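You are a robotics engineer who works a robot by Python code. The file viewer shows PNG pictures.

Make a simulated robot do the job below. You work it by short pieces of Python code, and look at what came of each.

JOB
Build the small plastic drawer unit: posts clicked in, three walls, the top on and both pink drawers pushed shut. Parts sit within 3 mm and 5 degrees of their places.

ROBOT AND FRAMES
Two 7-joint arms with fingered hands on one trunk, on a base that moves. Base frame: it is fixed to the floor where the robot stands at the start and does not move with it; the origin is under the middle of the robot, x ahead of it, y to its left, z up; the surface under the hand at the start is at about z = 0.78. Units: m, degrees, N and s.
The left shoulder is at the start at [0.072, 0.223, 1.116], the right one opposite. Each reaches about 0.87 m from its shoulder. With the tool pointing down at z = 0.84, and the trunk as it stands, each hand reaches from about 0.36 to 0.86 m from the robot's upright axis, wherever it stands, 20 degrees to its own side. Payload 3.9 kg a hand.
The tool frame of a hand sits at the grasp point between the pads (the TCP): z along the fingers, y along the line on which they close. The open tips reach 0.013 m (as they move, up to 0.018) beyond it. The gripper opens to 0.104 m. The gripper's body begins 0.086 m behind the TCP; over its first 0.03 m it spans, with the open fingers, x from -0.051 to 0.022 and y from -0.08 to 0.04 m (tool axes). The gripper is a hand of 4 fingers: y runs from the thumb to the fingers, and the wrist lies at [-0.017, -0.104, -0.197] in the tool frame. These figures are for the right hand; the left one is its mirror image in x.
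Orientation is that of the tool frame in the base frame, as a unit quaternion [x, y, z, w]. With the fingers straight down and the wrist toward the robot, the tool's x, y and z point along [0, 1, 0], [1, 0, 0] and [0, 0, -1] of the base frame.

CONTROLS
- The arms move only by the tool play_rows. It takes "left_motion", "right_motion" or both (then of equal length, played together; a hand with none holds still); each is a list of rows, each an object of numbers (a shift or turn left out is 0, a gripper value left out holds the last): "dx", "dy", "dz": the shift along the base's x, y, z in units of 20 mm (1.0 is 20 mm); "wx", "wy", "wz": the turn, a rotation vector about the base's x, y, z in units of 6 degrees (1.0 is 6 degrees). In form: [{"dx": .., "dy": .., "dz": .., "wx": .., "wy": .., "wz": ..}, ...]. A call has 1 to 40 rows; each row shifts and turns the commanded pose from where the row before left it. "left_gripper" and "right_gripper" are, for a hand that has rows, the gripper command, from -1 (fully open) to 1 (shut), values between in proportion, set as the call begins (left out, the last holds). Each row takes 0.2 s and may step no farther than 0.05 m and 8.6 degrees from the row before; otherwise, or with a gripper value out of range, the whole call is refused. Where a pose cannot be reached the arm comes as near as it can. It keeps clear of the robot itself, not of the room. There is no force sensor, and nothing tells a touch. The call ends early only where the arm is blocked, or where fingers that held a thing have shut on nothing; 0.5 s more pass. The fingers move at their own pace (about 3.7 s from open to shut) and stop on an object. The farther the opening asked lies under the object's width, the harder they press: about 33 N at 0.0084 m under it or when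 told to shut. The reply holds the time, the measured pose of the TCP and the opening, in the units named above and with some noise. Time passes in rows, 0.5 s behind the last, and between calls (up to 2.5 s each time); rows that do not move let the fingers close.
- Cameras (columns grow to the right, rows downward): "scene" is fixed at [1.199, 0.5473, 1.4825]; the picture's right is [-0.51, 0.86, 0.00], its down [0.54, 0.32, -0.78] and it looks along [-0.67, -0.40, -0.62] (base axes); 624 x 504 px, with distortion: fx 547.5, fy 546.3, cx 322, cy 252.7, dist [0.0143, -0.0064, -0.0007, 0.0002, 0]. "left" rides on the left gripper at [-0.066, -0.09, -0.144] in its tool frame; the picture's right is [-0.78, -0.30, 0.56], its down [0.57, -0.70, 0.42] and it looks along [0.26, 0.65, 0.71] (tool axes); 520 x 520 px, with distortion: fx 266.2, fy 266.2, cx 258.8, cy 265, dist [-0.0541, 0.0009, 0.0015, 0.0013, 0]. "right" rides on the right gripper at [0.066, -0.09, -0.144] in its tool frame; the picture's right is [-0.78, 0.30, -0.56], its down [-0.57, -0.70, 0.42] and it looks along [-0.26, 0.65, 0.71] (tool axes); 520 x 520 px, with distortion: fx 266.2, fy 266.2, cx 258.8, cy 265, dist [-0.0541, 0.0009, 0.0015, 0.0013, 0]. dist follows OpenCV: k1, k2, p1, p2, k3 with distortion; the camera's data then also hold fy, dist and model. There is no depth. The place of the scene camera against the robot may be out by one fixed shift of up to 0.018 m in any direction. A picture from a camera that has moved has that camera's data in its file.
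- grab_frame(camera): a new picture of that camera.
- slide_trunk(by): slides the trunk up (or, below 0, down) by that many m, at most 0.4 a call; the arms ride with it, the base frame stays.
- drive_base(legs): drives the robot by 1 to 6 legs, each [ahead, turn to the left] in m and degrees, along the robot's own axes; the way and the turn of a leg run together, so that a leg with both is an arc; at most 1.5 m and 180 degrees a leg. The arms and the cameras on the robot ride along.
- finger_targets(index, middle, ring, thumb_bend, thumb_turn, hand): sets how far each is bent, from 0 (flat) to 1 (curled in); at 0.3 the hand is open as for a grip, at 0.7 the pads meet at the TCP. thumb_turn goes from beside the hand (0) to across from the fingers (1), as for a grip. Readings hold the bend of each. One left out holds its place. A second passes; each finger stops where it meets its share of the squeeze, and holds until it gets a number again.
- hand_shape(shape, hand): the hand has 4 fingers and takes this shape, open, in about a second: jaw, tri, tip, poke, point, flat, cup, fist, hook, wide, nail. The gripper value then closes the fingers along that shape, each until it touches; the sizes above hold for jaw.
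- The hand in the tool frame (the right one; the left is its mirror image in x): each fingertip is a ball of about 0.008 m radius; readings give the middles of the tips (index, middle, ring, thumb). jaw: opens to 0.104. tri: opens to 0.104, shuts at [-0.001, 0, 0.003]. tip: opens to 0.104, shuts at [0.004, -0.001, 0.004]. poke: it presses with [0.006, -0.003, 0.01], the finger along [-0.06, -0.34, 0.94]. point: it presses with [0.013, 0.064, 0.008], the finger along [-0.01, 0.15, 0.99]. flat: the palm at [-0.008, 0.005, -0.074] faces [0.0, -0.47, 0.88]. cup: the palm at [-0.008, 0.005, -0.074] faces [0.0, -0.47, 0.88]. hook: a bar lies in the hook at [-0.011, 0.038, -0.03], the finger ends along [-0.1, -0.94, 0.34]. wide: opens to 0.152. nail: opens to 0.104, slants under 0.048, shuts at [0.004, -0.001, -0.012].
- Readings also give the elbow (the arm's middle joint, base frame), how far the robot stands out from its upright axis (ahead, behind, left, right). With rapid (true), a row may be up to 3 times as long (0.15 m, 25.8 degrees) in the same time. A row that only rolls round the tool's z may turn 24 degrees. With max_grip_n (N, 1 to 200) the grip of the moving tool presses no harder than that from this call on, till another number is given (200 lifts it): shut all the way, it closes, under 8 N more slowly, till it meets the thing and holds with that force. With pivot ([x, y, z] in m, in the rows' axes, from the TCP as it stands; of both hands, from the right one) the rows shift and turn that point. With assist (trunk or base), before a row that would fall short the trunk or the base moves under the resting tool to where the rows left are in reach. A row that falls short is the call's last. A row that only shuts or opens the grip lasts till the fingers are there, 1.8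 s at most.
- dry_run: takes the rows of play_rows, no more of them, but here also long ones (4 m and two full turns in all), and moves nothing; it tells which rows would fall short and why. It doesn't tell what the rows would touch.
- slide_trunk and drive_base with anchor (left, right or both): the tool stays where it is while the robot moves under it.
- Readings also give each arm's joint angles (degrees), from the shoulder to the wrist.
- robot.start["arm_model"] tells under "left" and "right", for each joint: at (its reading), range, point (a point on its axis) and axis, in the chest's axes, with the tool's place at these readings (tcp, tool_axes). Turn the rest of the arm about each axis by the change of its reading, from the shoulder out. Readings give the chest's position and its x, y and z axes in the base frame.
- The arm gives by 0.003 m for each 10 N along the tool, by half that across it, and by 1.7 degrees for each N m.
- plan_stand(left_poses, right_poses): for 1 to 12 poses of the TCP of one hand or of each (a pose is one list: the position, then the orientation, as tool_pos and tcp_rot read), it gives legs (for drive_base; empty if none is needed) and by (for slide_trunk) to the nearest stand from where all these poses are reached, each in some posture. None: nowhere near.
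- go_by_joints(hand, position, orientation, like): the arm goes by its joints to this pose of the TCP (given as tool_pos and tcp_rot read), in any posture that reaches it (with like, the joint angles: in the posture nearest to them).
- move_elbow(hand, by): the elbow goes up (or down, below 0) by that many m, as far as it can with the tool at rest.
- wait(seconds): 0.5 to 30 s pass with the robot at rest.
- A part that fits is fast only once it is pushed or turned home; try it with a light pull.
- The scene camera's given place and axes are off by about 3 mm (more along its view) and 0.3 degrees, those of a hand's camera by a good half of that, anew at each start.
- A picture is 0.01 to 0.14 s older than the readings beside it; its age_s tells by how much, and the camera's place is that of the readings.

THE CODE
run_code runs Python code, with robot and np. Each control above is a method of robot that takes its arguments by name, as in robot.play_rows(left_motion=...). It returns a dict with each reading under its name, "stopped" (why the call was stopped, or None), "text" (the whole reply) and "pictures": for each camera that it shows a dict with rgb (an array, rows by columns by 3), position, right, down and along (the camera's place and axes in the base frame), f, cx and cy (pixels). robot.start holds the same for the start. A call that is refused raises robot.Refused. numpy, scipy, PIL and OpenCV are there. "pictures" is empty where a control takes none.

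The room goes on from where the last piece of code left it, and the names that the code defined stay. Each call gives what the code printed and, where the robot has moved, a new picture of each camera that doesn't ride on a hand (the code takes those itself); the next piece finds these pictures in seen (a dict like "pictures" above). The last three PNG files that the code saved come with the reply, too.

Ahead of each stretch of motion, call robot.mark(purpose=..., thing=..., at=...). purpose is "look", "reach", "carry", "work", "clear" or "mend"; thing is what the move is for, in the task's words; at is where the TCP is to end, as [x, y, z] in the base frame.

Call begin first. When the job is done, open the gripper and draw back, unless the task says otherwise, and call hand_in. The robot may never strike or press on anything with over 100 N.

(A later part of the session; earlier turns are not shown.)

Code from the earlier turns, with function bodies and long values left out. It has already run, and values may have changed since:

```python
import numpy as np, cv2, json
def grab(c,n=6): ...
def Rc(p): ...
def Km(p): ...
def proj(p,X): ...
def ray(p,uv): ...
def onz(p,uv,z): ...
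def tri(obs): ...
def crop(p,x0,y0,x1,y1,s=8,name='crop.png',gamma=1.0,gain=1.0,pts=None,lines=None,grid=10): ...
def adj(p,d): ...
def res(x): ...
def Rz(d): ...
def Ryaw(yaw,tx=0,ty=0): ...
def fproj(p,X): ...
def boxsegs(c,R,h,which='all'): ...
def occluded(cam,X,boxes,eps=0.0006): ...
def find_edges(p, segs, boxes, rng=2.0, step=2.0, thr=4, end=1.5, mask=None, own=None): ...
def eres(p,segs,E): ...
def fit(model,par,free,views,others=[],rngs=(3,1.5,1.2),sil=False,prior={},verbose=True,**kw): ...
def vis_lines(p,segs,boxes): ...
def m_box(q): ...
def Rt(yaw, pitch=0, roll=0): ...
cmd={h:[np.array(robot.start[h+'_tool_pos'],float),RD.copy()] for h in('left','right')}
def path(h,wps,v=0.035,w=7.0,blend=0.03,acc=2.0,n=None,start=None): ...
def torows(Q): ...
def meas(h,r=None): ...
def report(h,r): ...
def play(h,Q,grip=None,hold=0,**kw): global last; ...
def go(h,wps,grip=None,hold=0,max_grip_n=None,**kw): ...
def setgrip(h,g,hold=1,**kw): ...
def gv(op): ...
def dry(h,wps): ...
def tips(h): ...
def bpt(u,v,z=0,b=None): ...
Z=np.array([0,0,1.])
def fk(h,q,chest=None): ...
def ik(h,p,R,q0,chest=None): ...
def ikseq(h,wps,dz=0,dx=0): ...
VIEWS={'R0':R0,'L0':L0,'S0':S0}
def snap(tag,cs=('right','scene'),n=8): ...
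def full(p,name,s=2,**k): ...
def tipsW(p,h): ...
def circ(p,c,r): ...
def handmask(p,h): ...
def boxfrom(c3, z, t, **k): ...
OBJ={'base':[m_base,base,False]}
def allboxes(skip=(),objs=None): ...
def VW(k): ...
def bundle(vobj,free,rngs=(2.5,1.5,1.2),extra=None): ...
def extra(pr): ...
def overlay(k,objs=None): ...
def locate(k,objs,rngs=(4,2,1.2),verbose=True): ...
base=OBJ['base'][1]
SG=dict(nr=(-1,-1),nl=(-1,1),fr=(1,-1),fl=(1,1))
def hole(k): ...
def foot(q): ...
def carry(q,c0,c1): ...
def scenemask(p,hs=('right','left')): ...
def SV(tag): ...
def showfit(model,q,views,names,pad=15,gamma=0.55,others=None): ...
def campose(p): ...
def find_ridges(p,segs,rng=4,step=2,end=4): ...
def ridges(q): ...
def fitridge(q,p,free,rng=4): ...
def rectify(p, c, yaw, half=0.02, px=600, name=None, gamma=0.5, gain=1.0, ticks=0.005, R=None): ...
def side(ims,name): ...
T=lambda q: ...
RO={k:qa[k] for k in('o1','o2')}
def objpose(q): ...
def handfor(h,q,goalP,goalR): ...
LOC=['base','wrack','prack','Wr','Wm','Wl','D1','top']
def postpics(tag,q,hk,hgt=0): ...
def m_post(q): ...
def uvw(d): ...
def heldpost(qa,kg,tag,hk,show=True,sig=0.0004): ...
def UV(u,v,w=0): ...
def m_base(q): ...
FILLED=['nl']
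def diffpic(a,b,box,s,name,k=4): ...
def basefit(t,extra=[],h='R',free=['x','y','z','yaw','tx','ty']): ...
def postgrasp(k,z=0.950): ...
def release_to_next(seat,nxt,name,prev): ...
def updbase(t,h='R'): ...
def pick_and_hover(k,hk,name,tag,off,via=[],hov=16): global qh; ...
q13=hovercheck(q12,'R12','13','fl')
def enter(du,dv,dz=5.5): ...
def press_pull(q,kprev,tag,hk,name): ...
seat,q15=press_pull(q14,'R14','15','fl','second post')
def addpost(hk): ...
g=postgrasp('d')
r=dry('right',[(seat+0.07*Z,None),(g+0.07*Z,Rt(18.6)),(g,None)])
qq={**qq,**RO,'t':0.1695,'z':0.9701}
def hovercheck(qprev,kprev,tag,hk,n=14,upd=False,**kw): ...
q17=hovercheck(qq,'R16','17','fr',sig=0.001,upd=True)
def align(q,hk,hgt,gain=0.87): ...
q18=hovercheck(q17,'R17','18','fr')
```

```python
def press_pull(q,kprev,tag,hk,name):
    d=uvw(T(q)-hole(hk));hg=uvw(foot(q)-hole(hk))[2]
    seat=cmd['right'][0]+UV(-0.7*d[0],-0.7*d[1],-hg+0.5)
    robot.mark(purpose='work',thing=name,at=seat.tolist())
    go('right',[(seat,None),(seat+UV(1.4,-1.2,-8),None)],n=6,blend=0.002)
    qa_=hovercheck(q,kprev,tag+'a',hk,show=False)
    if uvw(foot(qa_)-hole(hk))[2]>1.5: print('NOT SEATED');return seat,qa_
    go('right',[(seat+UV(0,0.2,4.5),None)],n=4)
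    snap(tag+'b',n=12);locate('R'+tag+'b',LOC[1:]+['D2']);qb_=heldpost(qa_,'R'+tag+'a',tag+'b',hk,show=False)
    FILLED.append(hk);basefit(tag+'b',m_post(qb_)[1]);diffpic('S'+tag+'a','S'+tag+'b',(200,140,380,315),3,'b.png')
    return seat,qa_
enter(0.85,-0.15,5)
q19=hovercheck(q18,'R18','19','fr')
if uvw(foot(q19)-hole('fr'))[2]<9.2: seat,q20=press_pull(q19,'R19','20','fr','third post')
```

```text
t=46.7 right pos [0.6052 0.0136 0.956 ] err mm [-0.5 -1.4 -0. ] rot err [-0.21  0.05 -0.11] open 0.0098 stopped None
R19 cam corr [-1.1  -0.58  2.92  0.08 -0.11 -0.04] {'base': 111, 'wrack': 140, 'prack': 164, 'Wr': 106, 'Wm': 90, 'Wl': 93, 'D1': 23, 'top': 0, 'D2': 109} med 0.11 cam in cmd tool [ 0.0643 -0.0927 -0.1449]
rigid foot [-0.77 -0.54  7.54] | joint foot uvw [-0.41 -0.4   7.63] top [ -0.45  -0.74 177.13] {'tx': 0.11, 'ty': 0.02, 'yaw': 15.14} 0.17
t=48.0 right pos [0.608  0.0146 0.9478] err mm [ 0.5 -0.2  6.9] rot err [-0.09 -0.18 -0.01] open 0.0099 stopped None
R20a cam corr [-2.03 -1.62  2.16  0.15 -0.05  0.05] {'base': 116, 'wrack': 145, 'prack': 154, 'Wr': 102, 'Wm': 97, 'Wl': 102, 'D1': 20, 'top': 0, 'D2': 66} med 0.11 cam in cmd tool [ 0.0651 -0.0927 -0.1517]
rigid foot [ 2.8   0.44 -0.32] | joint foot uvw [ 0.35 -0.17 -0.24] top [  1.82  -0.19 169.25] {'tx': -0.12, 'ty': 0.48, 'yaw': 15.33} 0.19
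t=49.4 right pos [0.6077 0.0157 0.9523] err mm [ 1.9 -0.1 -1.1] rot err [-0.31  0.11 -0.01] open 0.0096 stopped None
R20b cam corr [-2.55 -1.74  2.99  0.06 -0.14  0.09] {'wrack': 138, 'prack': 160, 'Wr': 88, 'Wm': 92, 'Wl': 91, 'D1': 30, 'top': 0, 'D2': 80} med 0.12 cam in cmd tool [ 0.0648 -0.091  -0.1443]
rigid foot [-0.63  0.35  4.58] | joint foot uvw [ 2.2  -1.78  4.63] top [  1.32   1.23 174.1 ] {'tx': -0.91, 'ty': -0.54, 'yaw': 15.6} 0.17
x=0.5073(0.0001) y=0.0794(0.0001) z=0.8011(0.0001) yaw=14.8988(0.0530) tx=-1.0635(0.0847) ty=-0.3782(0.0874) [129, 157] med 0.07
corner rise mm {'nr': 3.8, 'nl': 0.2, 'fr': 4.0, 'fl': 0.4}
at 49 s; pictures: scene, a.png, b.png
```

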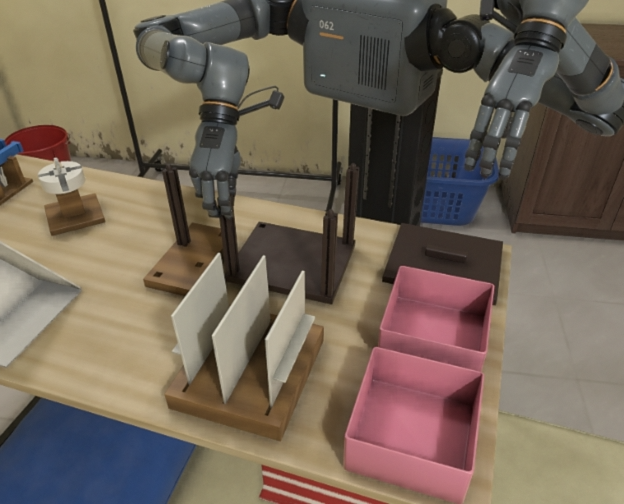

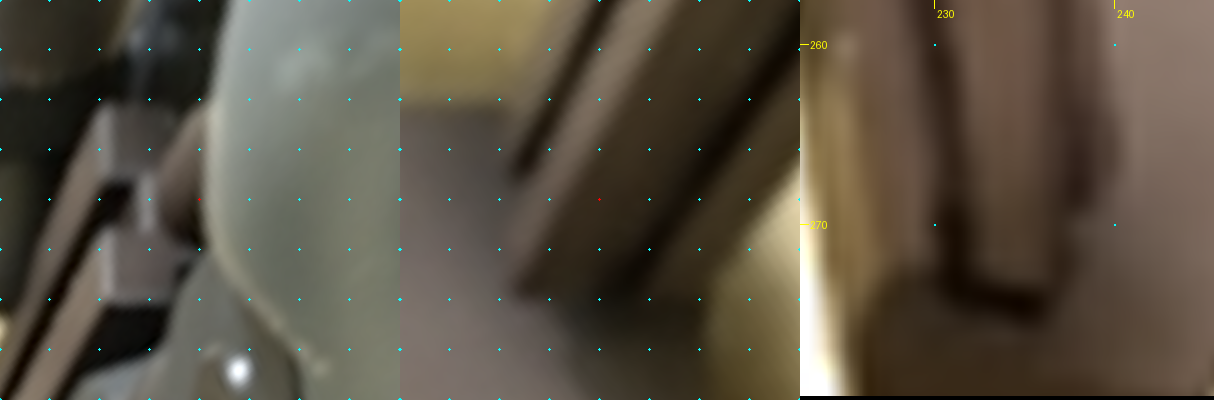

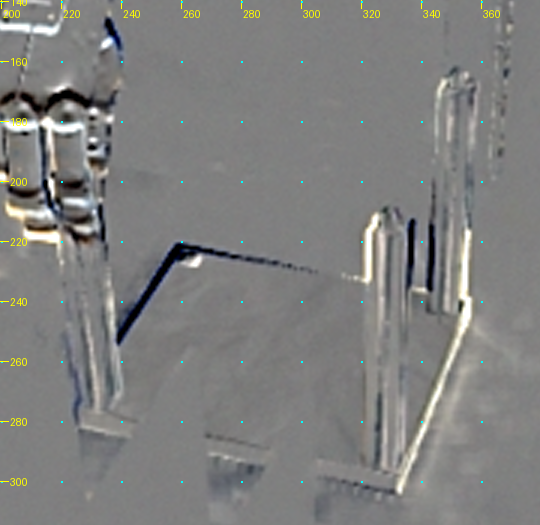

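```python
addpost('fr')
release_to_next(seat,'b','fourth post','third post');tips('right')
snap('21');p=locate('R21',['wrack','prack','Wr','Wm','Wl']);updbase('21')
qd={**OBJ['Pb'][1],'t':0.1695,'z':0.9701}
print('world diff',(T(qd)-T(carry(q18,campose(VW('R18')),campose(p))))*1e3)
side([rectify(p,T(qd),13.1,px=400,gamma=.8,gain=2.5),rectify(p,foot(qd),13.1,px=400,gamma=1,gain=2.5)],'a.png')
```

```text
t=50.0 right pos [0.6083 0.0138 0.9494] err mm [ 2.5 -1.8 -0.3] rot err [-0.18 -0.11 -0.17] open 0.0095 stopped None
t=51.6 right pos [0.6061 0.0155 0.9491] err mm [ 0.3 -0.1 -0.6] rot err [-0.21  0.05 -0.01] open 0.0497 stopped None
t=54.3 right pos [ 0.585  -0.1299  0.9498] err mm [ 2.4 -1.4 -0.2] rot err [0.32 0.05 0.04] open 0.0496 stopped None
tips [[0.0106, 0.0317, 0.0039], [-0.0113, 0.0333, 0.0039], [-0.0304, -0.0072, -0.0545], [-0.0006, -0.0339, 0.0017]] bend [0.51, 0.51, 0.95, 0.5, 1.0] joints [60.1, 66.8, -46.0, 101.9, -109.5, 67.8, -151.4] elbow [0.2756, -0.4417, 1.0994]
R21 cam corr [-0.77  0.64  4.88 -0.11  0.1   0.  ] {'wrack': 154, 'prack': 142, 'Wr': 59, 'Wm': 88, 'Wl': 46} med 0.12 cam in cmd tool [ 0.0637 -0.0894 -0.1468]
x=0.5070(0.0001) y=0.0803(0.0001) yaw=14.7669(0.0579) [185, 172] med 0.13
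world diff [ 0.4309  0.9591 -1.3896]
at 54 s; pictures: scene, a.png
```

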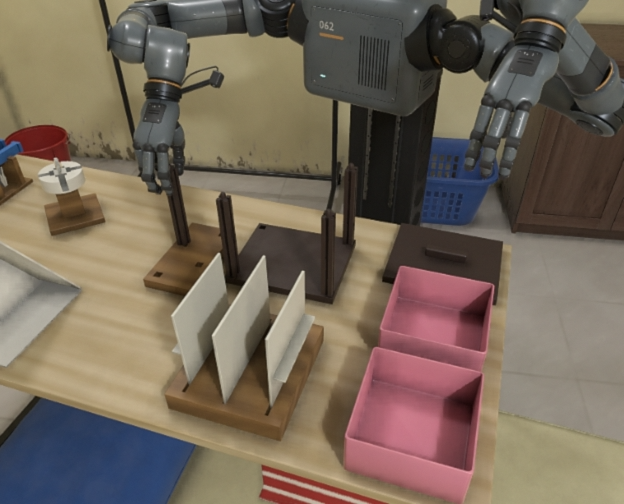

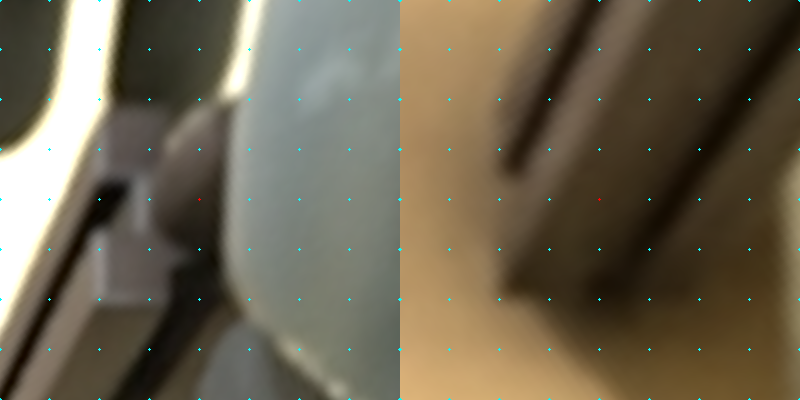

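```python
qq,tg=pick_and_hover('b','nr','fourth post','22',np.array([0.002,0.001,0.0]),hov=15.5)
qq={**qq,**RO,'t':0.1695,'z':0.9701}
q22=hovercheck(qq,'R21','22','nr',sig=0.001,upd=True)
showfit(m_post,q22,[VW('R22'),VW('S22')],['b.png','c.png'],others=['base'])
```

```text
t=57.0 right pos [ 0.5852 -0.13    0.9499] err mm [ 2.6 -1.5 -0.1] rot err [0.32 0.05 0.04] open 0.0109 stopped None
tips [[0.0075, 0.0112, 0.0032], [-0.0103, 0.0113, 0.0027], [-0.0301, -0.0068, -0.0601], [0.0004, -0.0186, 0.0025]] bend [0.68, 0.68, 0.99, 0.61, 1.0] joints [60.1, 66.8, -46.0, 101.8, -109.5, 67.8, -151.4] elbow [0.2756, -0.4417, 1.0994]
t=59.8 right pos [ 0.4571 -0.0262  0.9624] err mm [-0.9 -1.  -1.4] rot err [-0.06  0.32 -0.06] open 0.0108 stopped None
x=0.5078(0.0001) y=0.0797(0.0001) yaw=14.6920(0.0468) [330, 156] med 0.17
R22 cam corr [-0.19 -0.77  1.56 -0.06 -0.13  0.11] {'base': 266, 'wrack': 146, 'prack': 33, 'Wr': 107, 'Wm': 72, 'Wl': 77, 'D1': 67, 'top': 0, 'D2': 65} med 0.15 cam in cmd tool [ 0.0645 -0.0915 -0.1442]
rigid foot [-0.61  0.54 13.02] | joint foot uvw [-2.34 -0.96 12.99] top [ -3.56   1.29 182.47] {'tx': -0.63, 'ty': -0.59, 'yaw': 17.45} 0.16
at 60 s; pictures: scene, a.png, b.png, c.png
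```

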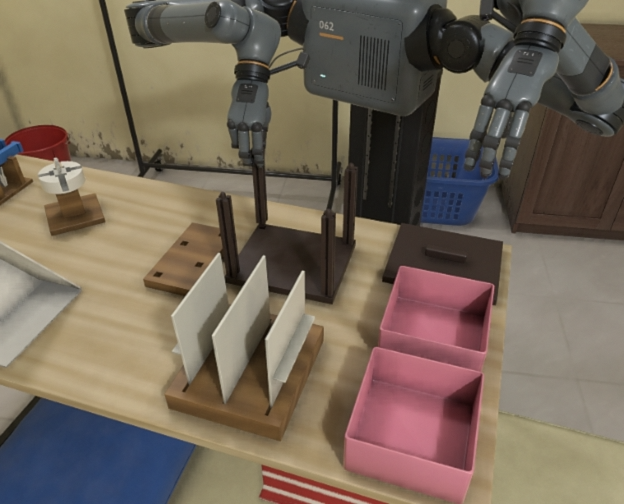

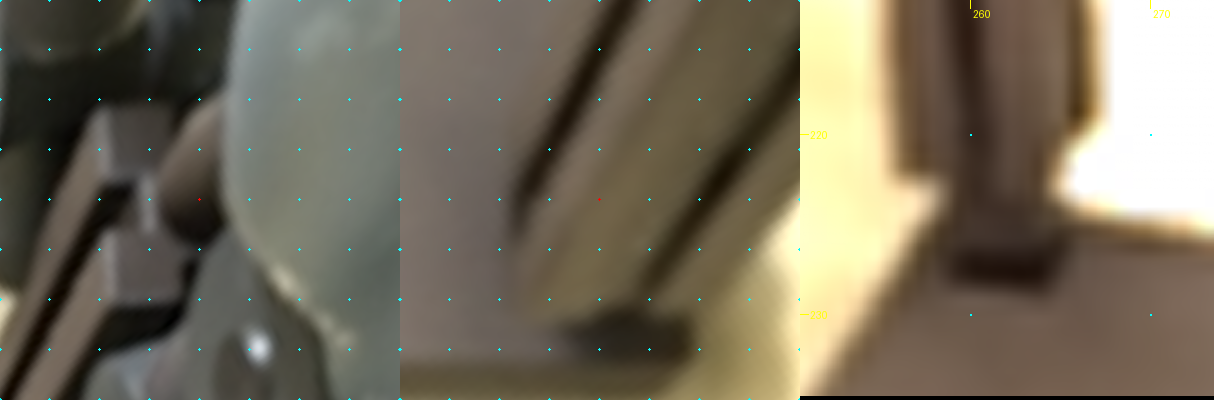

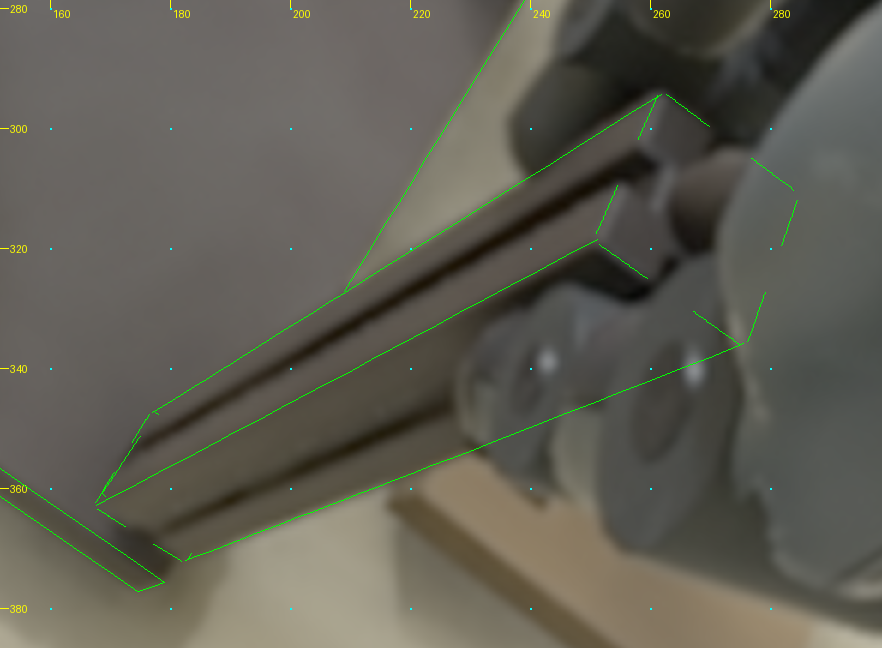

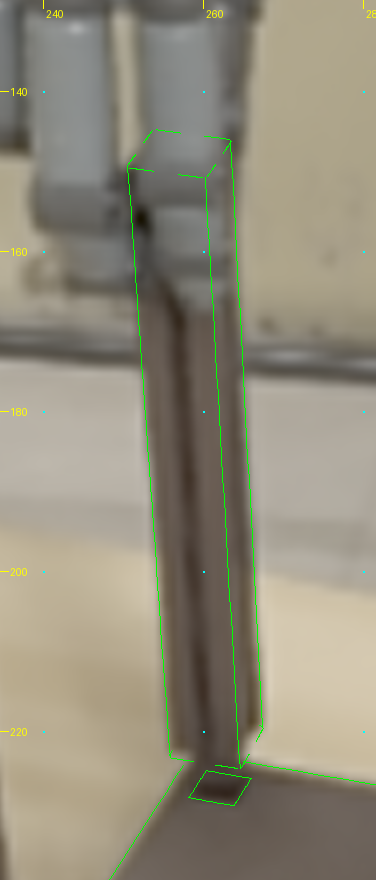

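```python
q22['yaw']=17.2
align(q22,'nr',12.8,gain=0.85)
snap('23',n=14)
def scenebase(t,extra=[]):
    b=fit(m_base,base,['x','y','yaw'],[SV(t)],allboxes(['base'])+extra,rngs=(2,1.2),sil=True); return b
FILLED.append('nr')
b=scenebase('21');b0=fit(m_base,{**base,'x':0.505,'y':0.0801},['x','y','yaw'],[VW('S0')],allboxes(['base']),rngs=(2,1.2),sil=True)
for i in range(2):
    locate('R23',['base']+LOC[1:]+['D2'],verbose=False);updbase('23')
locate('R23',['base']+LOC[1:]+['D2'])
q23=heldpost(q22,'R22','23','nr');FILLED.remove('nr')
```

```text
t=60.9 right pos [ 0.4613 -0.0276  0.9625] err mm [-0.1 -1.8 -1.1] rot err [-0.16 -0.08  0.06] open 0.0108 stopped None
x=0.5068(0.0001) y=0.0797(0.0001) yaw=14.8548(0.0862) [127] med 0.09
x=0.5047(0.0001) y=0.0801(0.0001) yaw=14.6527(0.0819) [130] med 0.08
x=0.5076(0.0000) y=0.0798(0.0001) yaw=14.7815(0.0396) [344, 156] med 0.11
x=0.5075(0.0000) y=0.0798(0.0000) yaw=14.7913(0.0387) [344, 158] med 0.1
R23 cam corr [-0.7   0.47  1.93 -0.04 -0.09  0.05] {'base': 272, 'wrack': 153, 'prack': 30, 'Wr': 110, 'Wm': 72, 'Wl': 76, 'D1': 67, 'top': 0, 'D2': 59} med 0.14 cam in cmd tool [ 0.064  -0.0905 -0.1446]
rigid foot [ 1.63 -1.61 13.66] | joint foot uvw [ 1.93 -1.84 13.64] top [  1.37  -1.04 183.13] {'tx': -0.21, 'ty': -0.25, 'yaw': 14.99} 0.16
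at 61 s; pictures: scene, a.png
```

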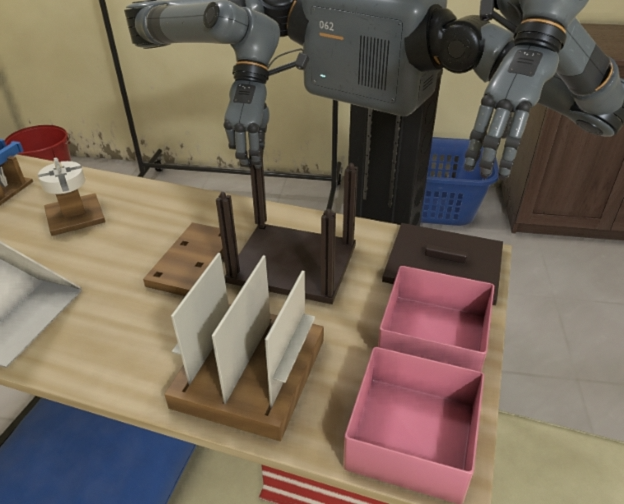

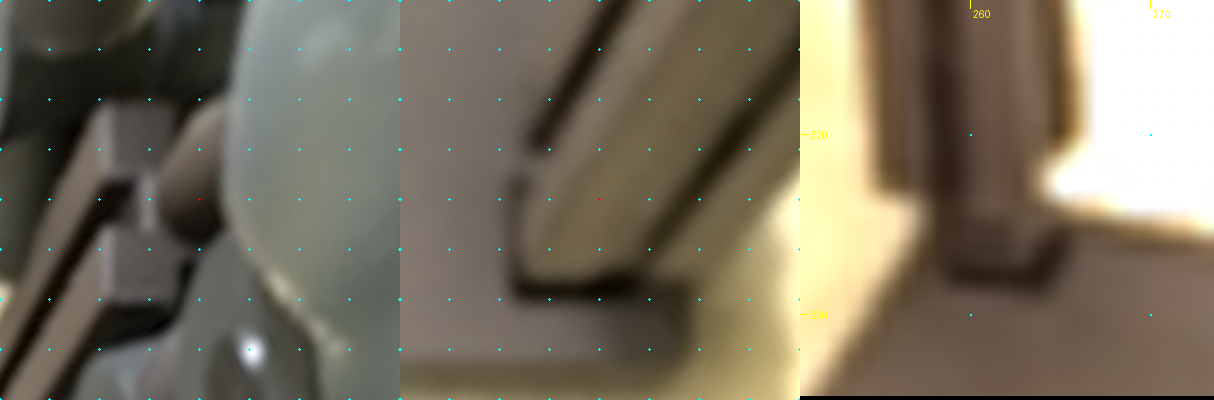

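```python
go('right',[(cmd['right'][0]+UV(-1.7,1.6,-1.2),None)],n=2)
q24=hovercheck(q23,'R23','24','nr')
```

```text
t=61.6 right pos [ 0.4592 -0.0262  0.9603] err mm [-0.2 -1.5 -2.1] rot err [-0.25 -0.01  0.06] open 0.0107 stopped None
R24 cam corr [-1.31  0.06  3.43 -0.06 -0.02 -0.01] {'base': 275, 'wrack': 143, 'prack': 26, 'Wr': 109, 'Wm': 71, 'Wl': 76, 'D1': 66, 'top': 0, 'D2': 59} med 0.13 cam in cmd tool [ 0.0646 -0.0917 -0.1434]
rigid foot [-0.73 -0.02 11.4 ] | joint foot uvw [-0.59 -0.03 11.06] top [ -1.52   0.92 180.55] {'tx': -0.23, 'ty': -0.39, 'yaw': 15.03} 0.16
at 62 s; pictures: scene, a.png
```

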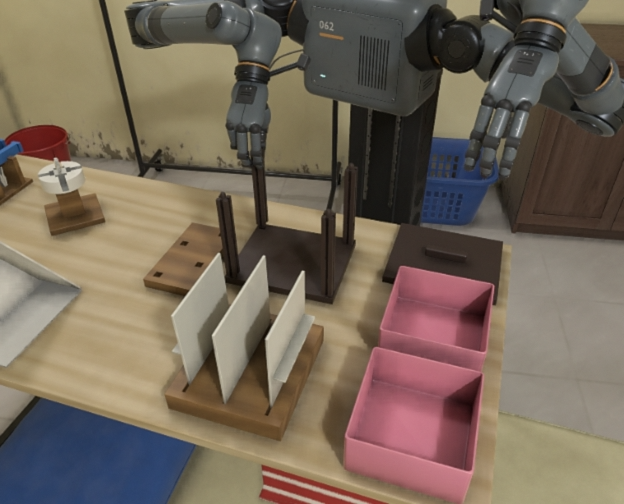

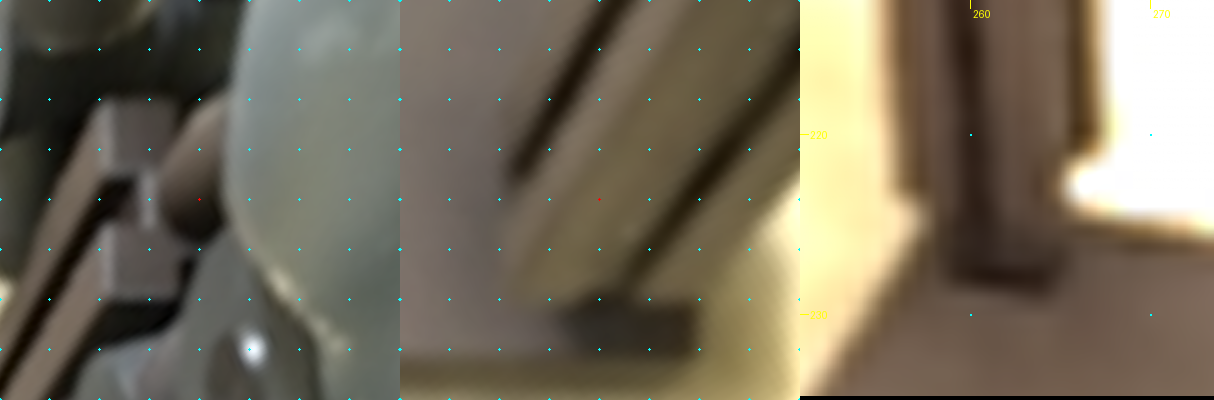

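```python
c=cmd['right'][0].copy();go('right',[(c+UV(0.5,0,-4),None)],n=3)
q25=hovercheck(q24,'R24','25','nr')
if uvw(foot(q25)-hole('nr'))[2]<8.8: seat,q26=press_pull(q25,'R25','26','nr','fourth post')
```

```text
t=62.6 right pos [ 0.4617 -0.0244  0.9561] err mm [ 1.8  0.1 -2.3] rot err [-0.25 -0.01  0.06] open 0.0104 stopped None
R25 cam corr [ 0.23 -0.03  3.9  -0.12 -0.08 -0.01] {'base': 278, 'wrack': 147, 'prack': 24, 'Wr': 107, 'Wm': 71, 'Wl': 80, 'D1': 63, 'top': 0, 'D2': 56} med 0.13 cam in cmd tool [ 0.0656 -0.0897 -0.1431]
rigid foot [1.39 0.83 6.64] | joint foot uvw [-0.03  0.27  6.58] top [  0.61   2.54 176.06] {'tx': -0.8, 'ty': 0.02, 'yaw': 13.59} 0.18
t=63.9 right pos [ 0.4612 -0.0273  0.9483] err mm [-0.4 -0.1  4. ] rot err [-0.07 -0.15  0.22] open 0.0104 stopped None
R26a cam corr [-1.24  0.48  2.93 -0.12  0.01  0.01] {'base': 266, 'wrack': 148, 'prack': 20, 'Wr': 115, 'Wm': 70, 'Wl': 80, 'D1': 63, 'top': 0, 'D2': 51} med 0.13 cam in cmd tool [ 0.0663 -0.0918 -0.1498]
rigid foot [-0.21 -1.25 -0.69] | joint foot uvw [-0.53  0.02 -0.78] top [ -0.14   0.12 168.72] {'tx': -0.07, 'ty': 0.12, 'yaw': 13.52} 0.17
t=65.1 right pos [ 0.461  -0.0266  0.956 ] err mm [ 1.2 -0.4 -0.8] rot err [-0.28  0.15  0.06] open 0.0102 stopped None
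R26b cam corr [-1.67  0.8  -1.33  0.05 -0.66 -0.15] {'wrack': 149, 'prack': 27, 'Wr': 111, 'Wm': 70, 'Wl': 80, 'D1': 59, 'top': 0, 'D2': 50} med 0.16 cam in cmd tool [ 0.0664 -0.0915 -0.1394]
rigid foot [0.12 0.74 2.08] | joint foot uvw [-0.52 -1.9   1.81] top [  0.33   1.39 171.27] {'tx': -1.15, 'ty': -0.01, 'yaw': 13.66} 0.23
x=0.5067(0.0001) y=0.0774(0.0001) z=0.8018(0.0001) yaw=14.7621(0.0489) tx=-1.5079(0.0913) ty=1.1119(0.0671) [341, 147] med 0.1
corner rise mm {'nr': 6.7, 'nl': 3.0, 'fr': 2.8, 'fl': -1.0}
at 65 s; pictures: scene, a.png, b.png
```

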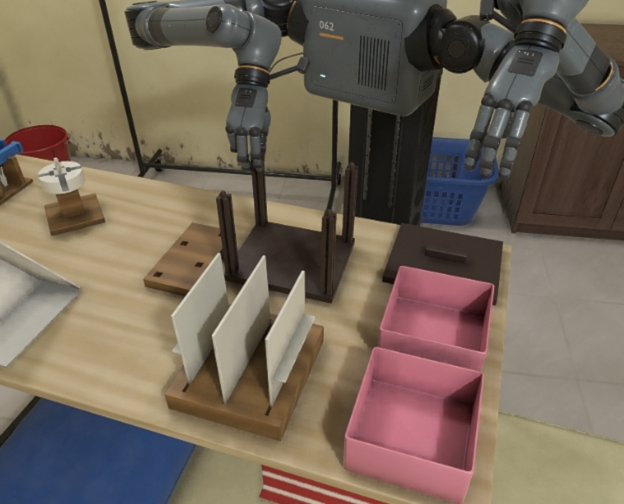

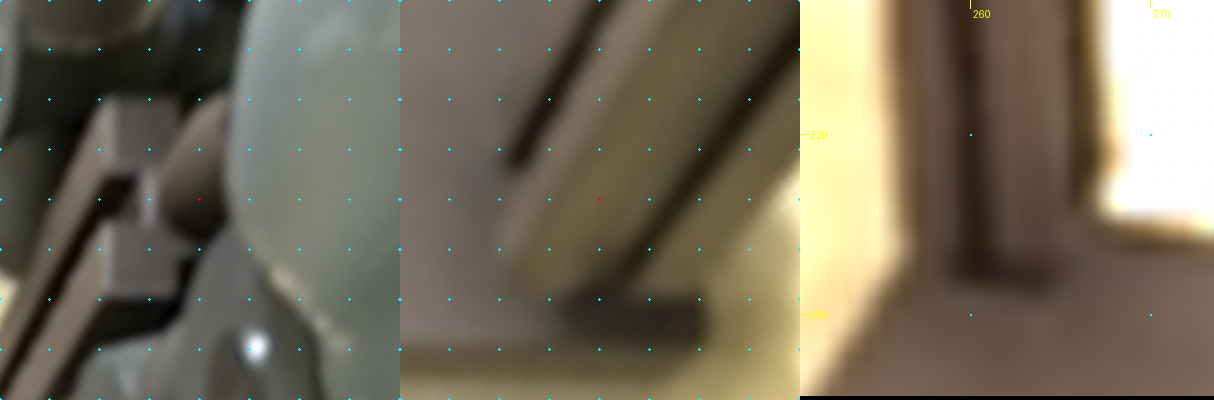

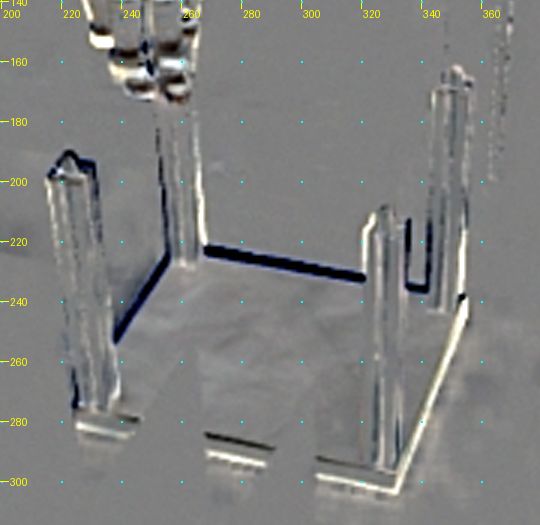

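```python
addpost('nr')
def camat(h,pos,R):
    k='R4' if h=='right' else 'L0';p=dict(VIEWS[k]);t0,R0_=meas(h,p['state']);dR=R@R0_.T
    p['position']=np.array(pos)+dR@(p['position']-t0)
    for a in('right','down','along'):p[a]=dR@p[a]
    return p
for pos,yaw in(([0.40,-0.24,1.02],50),([0.38,-0.22,1.02],55),([0.42,-0.22,1.02],60)):
    p=camat('right',pos,Rt(yaw));print(pos,yaw,{k:(fproj(p,[hole(k)+0.17*Z,hole(k)]).round().tolist()) for k in SG})
    dry('right',[(seat+0.07*Z,None),(pos,Rt(yaw))])
def wallgrasp(k,roll,off=-0.008,depth=0.022):
    q=OBJ['W'+k][1];return T(q)+Rz(q['yaw'])@[off,0,-depth],Rt(q['yaw']-90,0,roll)
for roll in(15,22):
  for k,(u,v,dy) in dict(l=(0,-0.0916,0),m=(0.0767,0,90),r=(0,0.0916,0)).items():
    g,R=wallgrasp(k,roll);t=bpt(u,v,0.143);R2=Rt(base['yaw']-90+dy,0,roll)
    print(roll,k);dry('left',[(g+0.07*Z,R),(g,None),(g+0.045*Z,None),(g+Rz(13)@[-0.04,0,0.21],None),(t+0.2*Z,R2),(t,None),(t+0.07*Z,None)])
```

```text
[0.4, -0.24, 1.02] 50 {'nr': [[223.0, 153.0], [176.0, 227.0]], 'nl': [[166.0, 50.0], [136.0, 142.0]], 'fr': [[297.0, 158.0], [243.0, 216.0]], 'fl': [[246.0, 76.0], [205.0, 146.0]]}
right hand would fall short: row 2 (row 2: joint 7 at its end (1 is at the shoulder); short by 0.068 m and 11.0 degrees; another posture of the arm reaches the last pose; with assist the robot looks for a place from which the rows are in reach)
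right fingertips at the last pose, as now bent (base frame): [[0.402, -0.227, 1.015], [0.415, -0.24, 1.015], [0.421, -0.263, 1.083], [0.389, -0.255, 1.017]]
[0.38, -0.22, 1.02] 55 {'nr': [[253.0, 177.0], [199.0, 242.0]], 'nl': [[203.0, 76.0], [166.0, 158.0]], 'fr': [[321.0, 182.0], [263.0, 234.0]], 'fl': [[275.0, 101.0], [230.0, 164.0]]}
right hand would fall short: row 2 (row 2: joint 7 at its end (1 is at the shoulder); short by 0.07 m and 12.0 degrees; another posture of the arm reaches the last pose; with assist the robot looks for a place from which the rows are in reach)
right fingertips at the last pose, as now bent (base frame): [[0.38, -0.207, 1.015], [0.395, -0.219, 1.015], [0.403, -0.241, 1.083], [0.37, -0.236, 1.017]]
[0.42, -0.22, 1.02] 60 {'nr': [[237.0, 174.0], [186.0, 242.0]], 'nl': [[198.0, 74.0], [161.0, 157.0]], 'fr': [[316.0, 187.0], [256.0, 240.0]], 'fl': [[275.0, 105.0], [229.0, 168.0]]}
right hand would fall short: row 2 (row 2: joint 7 at its end (1 is at the shoulder); short by 0.081 m and 17.0 degrees; another posture of the arm reaches the last pose; with assist the robot looks for a place from which the rows are in reach)
right fingertips at the last pose, as now bent (base frame): [[0.419, -0.207, 1.015], [0.435, -0.218, 1.015], [0.445, -0.239, 1.083], [0.412, -0.236, 1.017]]
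15 l
every row is in reach
left fingertips at the last pose, as now bent (base frame): [[0.535, -0.068, 1.005], [0.557, -0.063, 1.01], [0.579, -0.057, 1.02], [0.516, 0.05, 1.01]]
15 m
every row is in reach
left fingertips at the last pose, as now bent (base frame): [[0.641, 0.105, 1.005], [0.636, 0.127, 1.01], [0.631, 0.148, 1.02], [0.523, 0.085, 1.01]]
15 r
every row is in reach
left fingertips at the last pose, as now bent (base frame): [[0.488, 0.109, 1.005], [0.51, 0.114, 1.01], [0.532, 0.12, 1.02], [0.469, 0.227, 1.01]]
22 l
every row is in reach
left fingertips at the last pose, as now bent (base frame): [[0.536, -0.068, 1.004], [0.557, -0.063, 1.012], [0.577, -0.058, 1.024], [0.516, 0.05, 1.01]]
22 m
every row is in reach
left fingertips at the last pose, as now bent (base frame): [[0.641, 0.105, 1.004], [0.636, 0.127, 1.012], [0.631, 0.147, 1.024], [0.523, 0.085, 1.01]]
22 r
every row is in reach
left fingertips at the last pose, as now bent (base frame): [[0.489, 0.109, 1.004], [0.51, 0.114, 1.012], [0.531, 0.119, 1.024], [0.469, 0.227, 1.01]]
at 65 s; pictures: scene
```

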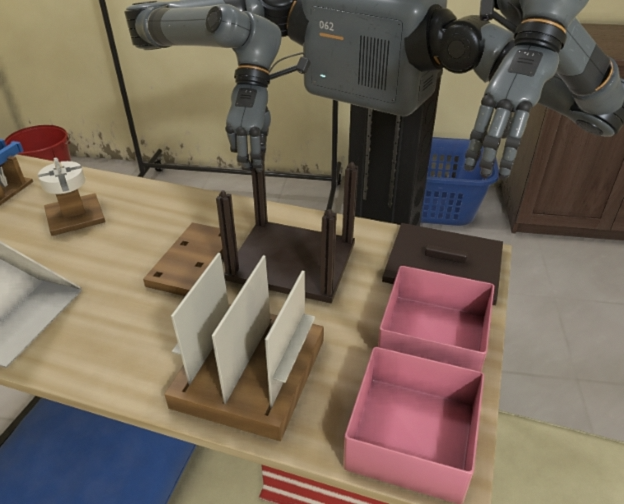

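```python
pos=np.array([0.37,-0.18,1.03]);p=camat('right',pos,Rt(35));print({k:(fproj(p,[hole(k)+0.17*Z,hole(k)]).round().tolist()) for k in SG})
r=dry('right',[(seat+0.07*Z,None),(pos,Rt(35))])
if r['text'].startswith('every'):
    robot.mark(purpose='clear',thing='fourth post',at=pos.tolist())
    go('right',[(seat+UV(0,0,-1.5),None)],n=3)
    setgrip('right',gv(0.05),hold=1)
    go('right',[(seat+0.07*Z,None),(pos,Rt(35))],v=0.035,blend=0.02,acc=2.5);tips('right')
    snap('27',n=12,cs=('right','scene','left'));p=locate('R27',LOC[1:]+['D2']);updbase('27')
    crop(p,80,20,360,280,4,'a.png',gamma=0.6,lines=overlay(p),grid=20)
```

```text
{'nr': [[218.0, 185.0], [171.0, 252.0]], 'nl': [[123.0, 67.0], [102.0, 165.0]], 'fr': [[282.0, 161.0], [230.0, 220.0]], 'fl': [[210.0, 72.0], [173.0, 149.0]]}
every row is in reach
right fingertips at the last pose, as now bent (base frame): [[0.375, -0.168, 1.025], [0.385, -0.184, 1.025], [0.385, -0.208, 1.093], [0.356, -0.191, 1.027]]
t=66.1 right pos [ 0.4601 -0.0281  0.9506] err mm [ 0.2 -1.7 -0.2] rot err [-0.34  0.06  0.06] open 0.0097 stopped None
t=67.8 right pos [ 0.4611 -0.0265  0.9515] err mm [ 1.2 -0.1  0.7] rot err [-0.18  0.08  0.06] open 0.0498 stopped None
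t=70.7 right pos [ 0.3697 -0.1789  1.0297] err mm [-0.3  1.1 -0.3] rot err [0.05 0.1  0.08] open 0.0503 stopped None
tips [[0.0094, 0.0322, 0.0047], [-0.011, 0.0329, 0.0045], [-0.0302, -0.0074, -0.054], [-0.0001, -0.0344, 0.0028]] bend [0.51, 0.51, 0.95, 0.52, 1.0] joints [11.4, 75.4, 17.5, 135.2, -88.5, 84.3, -166.5] elbow [0.1336, -0.5039, 1.0604]
R27 cam corr [ 2.22 -1.37  3.01  0.15  0.12  0.13] {'wrack': 88, 'prack': 67, 'Wr': 44, 'Wm': 54, 'Wl': 46, 'D1': 111, 'top': 90, 'D2': 59} med 0.14 cam in cmd tool [ 0.0631 -0.0895 -0.1466]
x=0.5071(0.0001) y=0.0789(0.0001) yaw=14.9394(0.0629) [233, 156] med 0.16
at 71 s; pictures: scene, a.png
```

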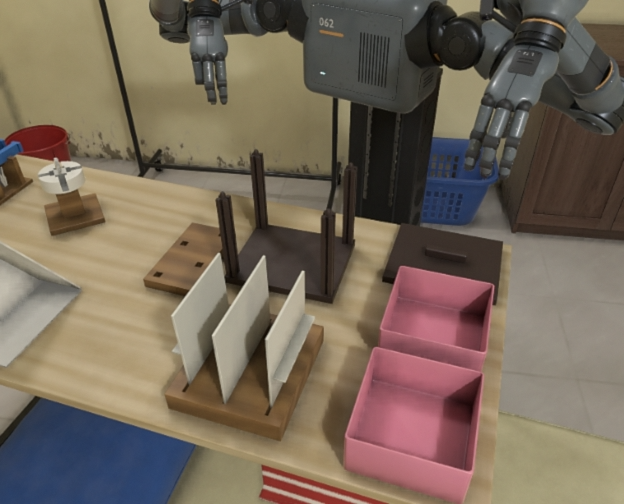

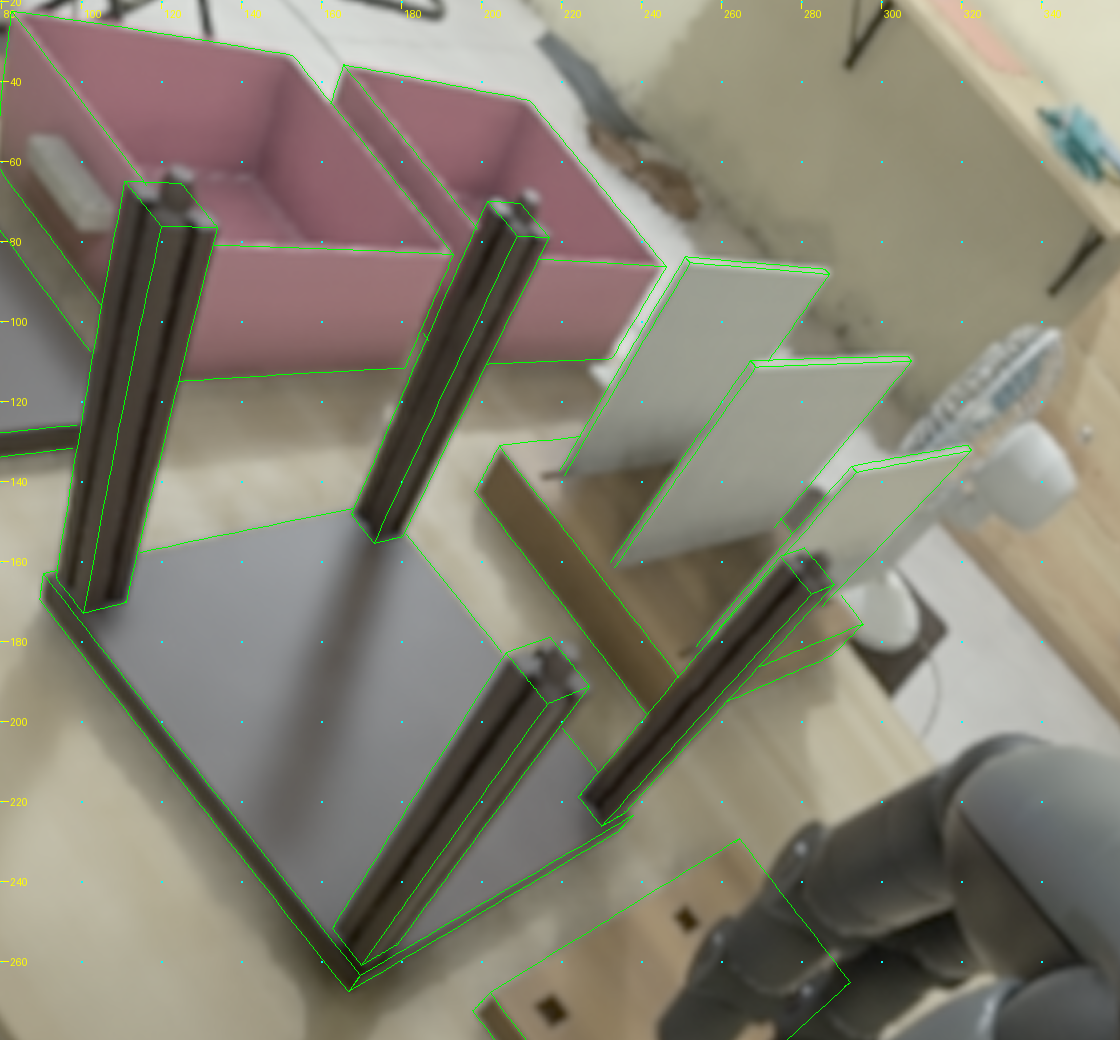

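```python
g,R=wallgrasp('l',16)
robot.mark(purpose='reach',thing='first side wall',at=g.tolist())
last=robot.hand_shape(shape='tri',hand='left')
go('left',[(g+0.085*Z,R),(g+0.05*Z,None)],grip=gv(0.032),v=0.035,acc=2.5,blend=0.03);tips('left')
snap('28',n=10,cs=('left','scene'))
p=locate('L28',['wrack','Wr','Wm','Wl','prack','base','D2'],rngs=(5,3,2,1.2))
full(p,'a.png',gamma=0.7,lines=overlay(p)+[circ(p,c,0.008) for c in tipsW(p,'left')[[0,1,3]]])
```

```text
t=75.1 left pos [0.7428 0.2318 0.9828] err mm [1.  0.1 0.1] rot err [0.11 0.05 0.01] open 0.0323 stopped None
tips [[-0.0086, 0.0251, 0.0051], [0.0113, 0.0236, 0.0035], [0.0308, -0.0067, -0.054], [0.0, -0.0248, 0.0033]] bend [0.58, 0.58, 0.95, 0.58, 1.0] joints [66.4, 43.3, -29.0, 61.2, 84.1, -80.2, -60.7] elbow [0.3419, 0.3517, 1.082]
L28 cam corr [ 1.28 -0.97 -2.62  0.1   0.03  0.14] {'wrack': 239, 'Wr': 59, 'Wm': 85, 'Wl': 74, 'prack': 211, 'base': 157, 'D2': 86} med 0.18 cam in cmd tool [-0.0646 -0.0882 -0.1421]
at 75 s; pictures: scene, a.png
```

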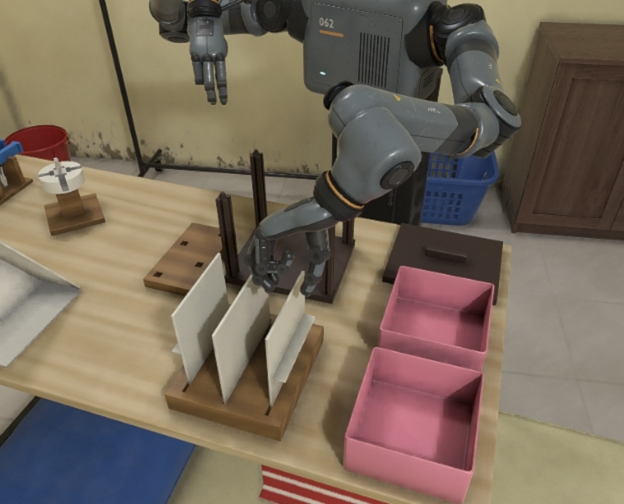

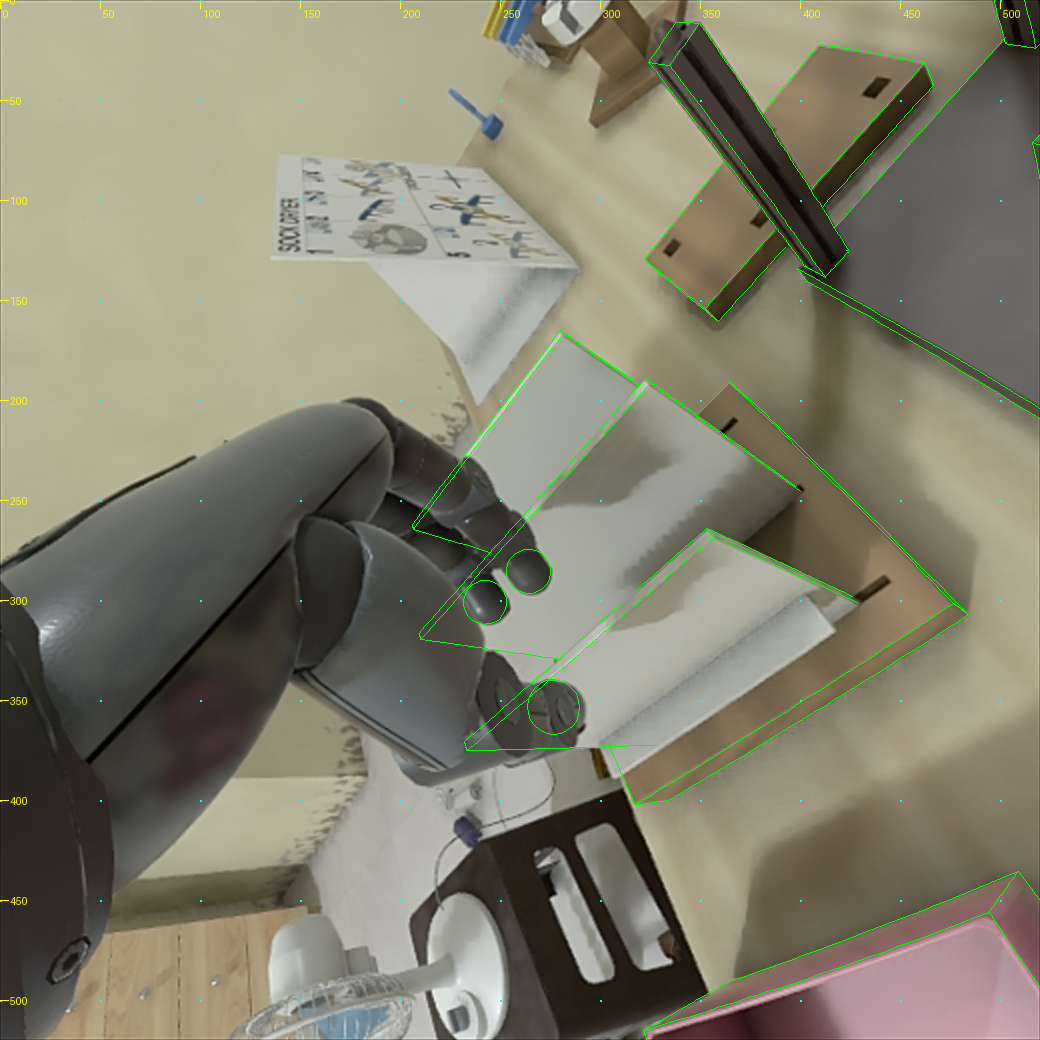

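```python
def m_wall(q):
    R=Ryaw(q['yaw'],q['tx'],q['ty']);c=T(q)-R[:,2]*q['t']/2;h=np.array([q['d']/2,q['w']/2,q['t']/2])
    S=boxsegs(c,R,h,q.get('which','all'));B=[(c,R,h)]
    if q.get('ls',0):
        c2=T(q)+R@[0,q['ls']*q['lw']/2,-q['lz']-q['lt']/2];h2=np.array([q['ll']/2,q['lw']/2,q['lt']/2])
        S+=[s for s in boxsegs(c2,R,h2) if abs((R.T@(s[0]-c))[1])+abs((R.T@(s[1]-c))[1])>0.004];B.append((c2,R,h2))
    return S,B
print(tri([(VW('S0'),(314.5,316)),(VW('L28'),(417,315)),(VW('R1'),(99.5,101))]),tri([(VW('S0'),(285,381)),(VW('L28'),(305.5,388))]))
ql={**OBJ['Wl'][1],'ls':1,'lw':0.02,'lz':0.083,'lt':0.003,'ll':0.128}
ql=fit(m_wall,ql,['x','y','z','yaw','d','w','tx','lw','lz','lt','ll'],[VW(k) for k in['L28','S0','R1','L0','R11','R16','R19']],allboxes(['Wl']),sil=True,rngs=(2.5,1.5,1))
qm=fit(m_wall,OBJ['Wm'][1],['x','y','z','yaw','d','w','tx'],[VW(k) for k in['L28','S0','R1','L0','R11','R16','R19']],allboxes(['Wm']),sil=True,rngs=(1.5,1))
crop(p,290,250,450,400,6,'a.png',gamma=1.3,grid=20)
crop(p,330,15,400,70,10,'b.png',gamma=0.55,grid=20)
```

```text
(array([0.6825, 0.2382, 0.8722]), [array([0.1, 0.2]), array([-0.4, -0.5]), array([-0.2, -0.1])]) (array([0.8081, 0.2672, 0.8727]), [array([-0.5, -0.2]), array([0.4, 0.6])])
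x=0.7499(0.0001) y=0.2337(0.0000) z=0.9549(0.0001) yaw=13.1542(0.0304) d=0.1401(0.0002) w=0.0037(0.0002) tx=-0.8170(0.0435) lw=0.0214(0.0001) lz=0.0829(0.0002) lt=0.0000(0.0001) ll=0.1305(0.0003) [237, 174, 110, 97, 142, 10, 136] med 0.12
x=0.7643(0.0001) y=0.1679(0.0000) z=0.9546(0.0001) yaw=13.1188(0.0259) d=0.1693(0.0002) w=0.0041(0.0001) tx=-0.0462(0.0370) [106, 104, 91, 81, 131, 150, 117] med 0.1
at 75 s; pictures: a.png, b.png
```

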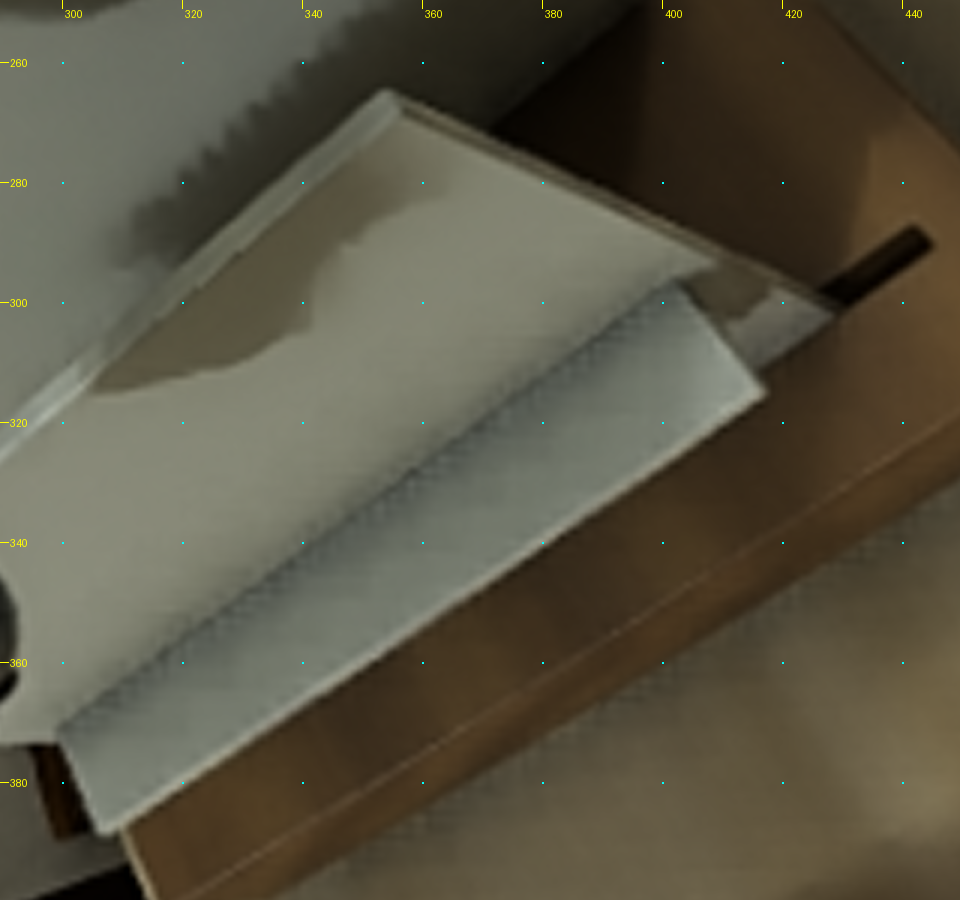

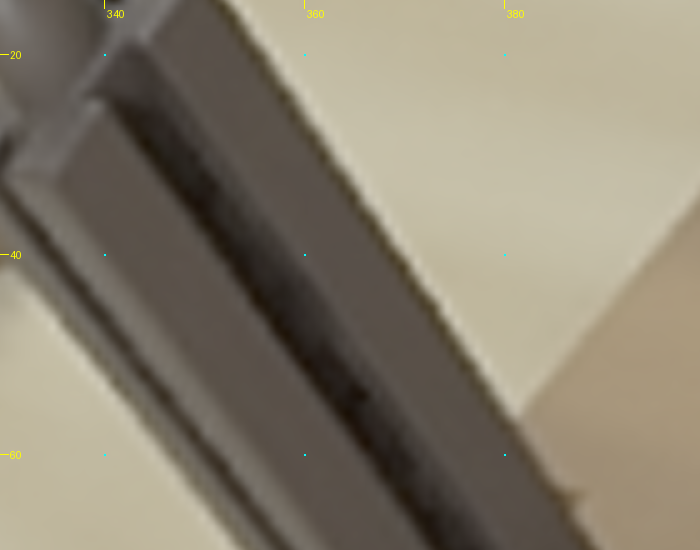

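```python
OBJ['Wl']=[m_wall,{**ql,'lt':0.001,'w':0.004,'d':0.1397},True]
OBJ['Wr']=[m_wall,{**OBJ['Wl'][1],**{k:OBJ['Wr'][1][k] for k in['x','y','yaw','tx']},'ls':-1},True]
OBJ['Wm']=[m_wall,{**qm,'w':0.004,'d':0.1695},True]
go('left',[(g+Rz(13)@[0,0.0002,0],None)],v=0.025)
setgrip('left',1,hold=1);tips('left')
snap('29',n=8,cs=('left','scene'))
p=locate('L29',['wrack','Wr','Wm','prack','base','D2'],rngs=(5,3,2,1.2))
qw=fit(m_wall,OBJ['Wl'][1],['x','y','yaw','tx'],[p,SV('29')],allboxes(['Wl']),sil=True,rngs=(3,1.5,1))
crop(p,200,180,500,440,3,'a.png',gamma=1,grid=20,lines=overlay(p))
```

```text
t=76.4 left pos [0.7405 0.2334 0.9322] err mm [-1.3  1.5 -0.5] rot err [0.09 0.16 0.01] open 0.0323 stopped None
t=78.7 left pos [0.7405 0.2331 0.9327] err mm [-1.3  1.2  0. ] rot err [-0.01  0.03 -0.01] open 0.0 stopped None
tips [[-0.0069, 0.0069, 0.0033], [0.011, 0.0061, 0.0041], [0.0293, -0.0067, -0.0606], [0.0008, -0.0058, 0.0026]] bend [0.7, 0.7, 0.99, 0.7, 1.0] joints [61.3, 42.3, -29.2, 62.7, 82.8, -76.3, -62.4] elbow [0.3343, 0.3552, 1.0573]
L29 cam corr [ 0.52 -0.86 -3.43  0.02 -0.01  0.11] {'wrack': 282, 'Wr': 54, 'Wm': 118, 'prack': 195, 'base': 164, 'D2': 82} med 0.16 cam in cmd tool [-0.067  -0.088  -0.1415]
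x=0.7495(0.0001) y=0.2349(0.0001) yaw=12.9303(0.0490) tx=-1.1742(0.0665) [233, 123] med 0.18
at 79 s; pictures: scene, a.png
```

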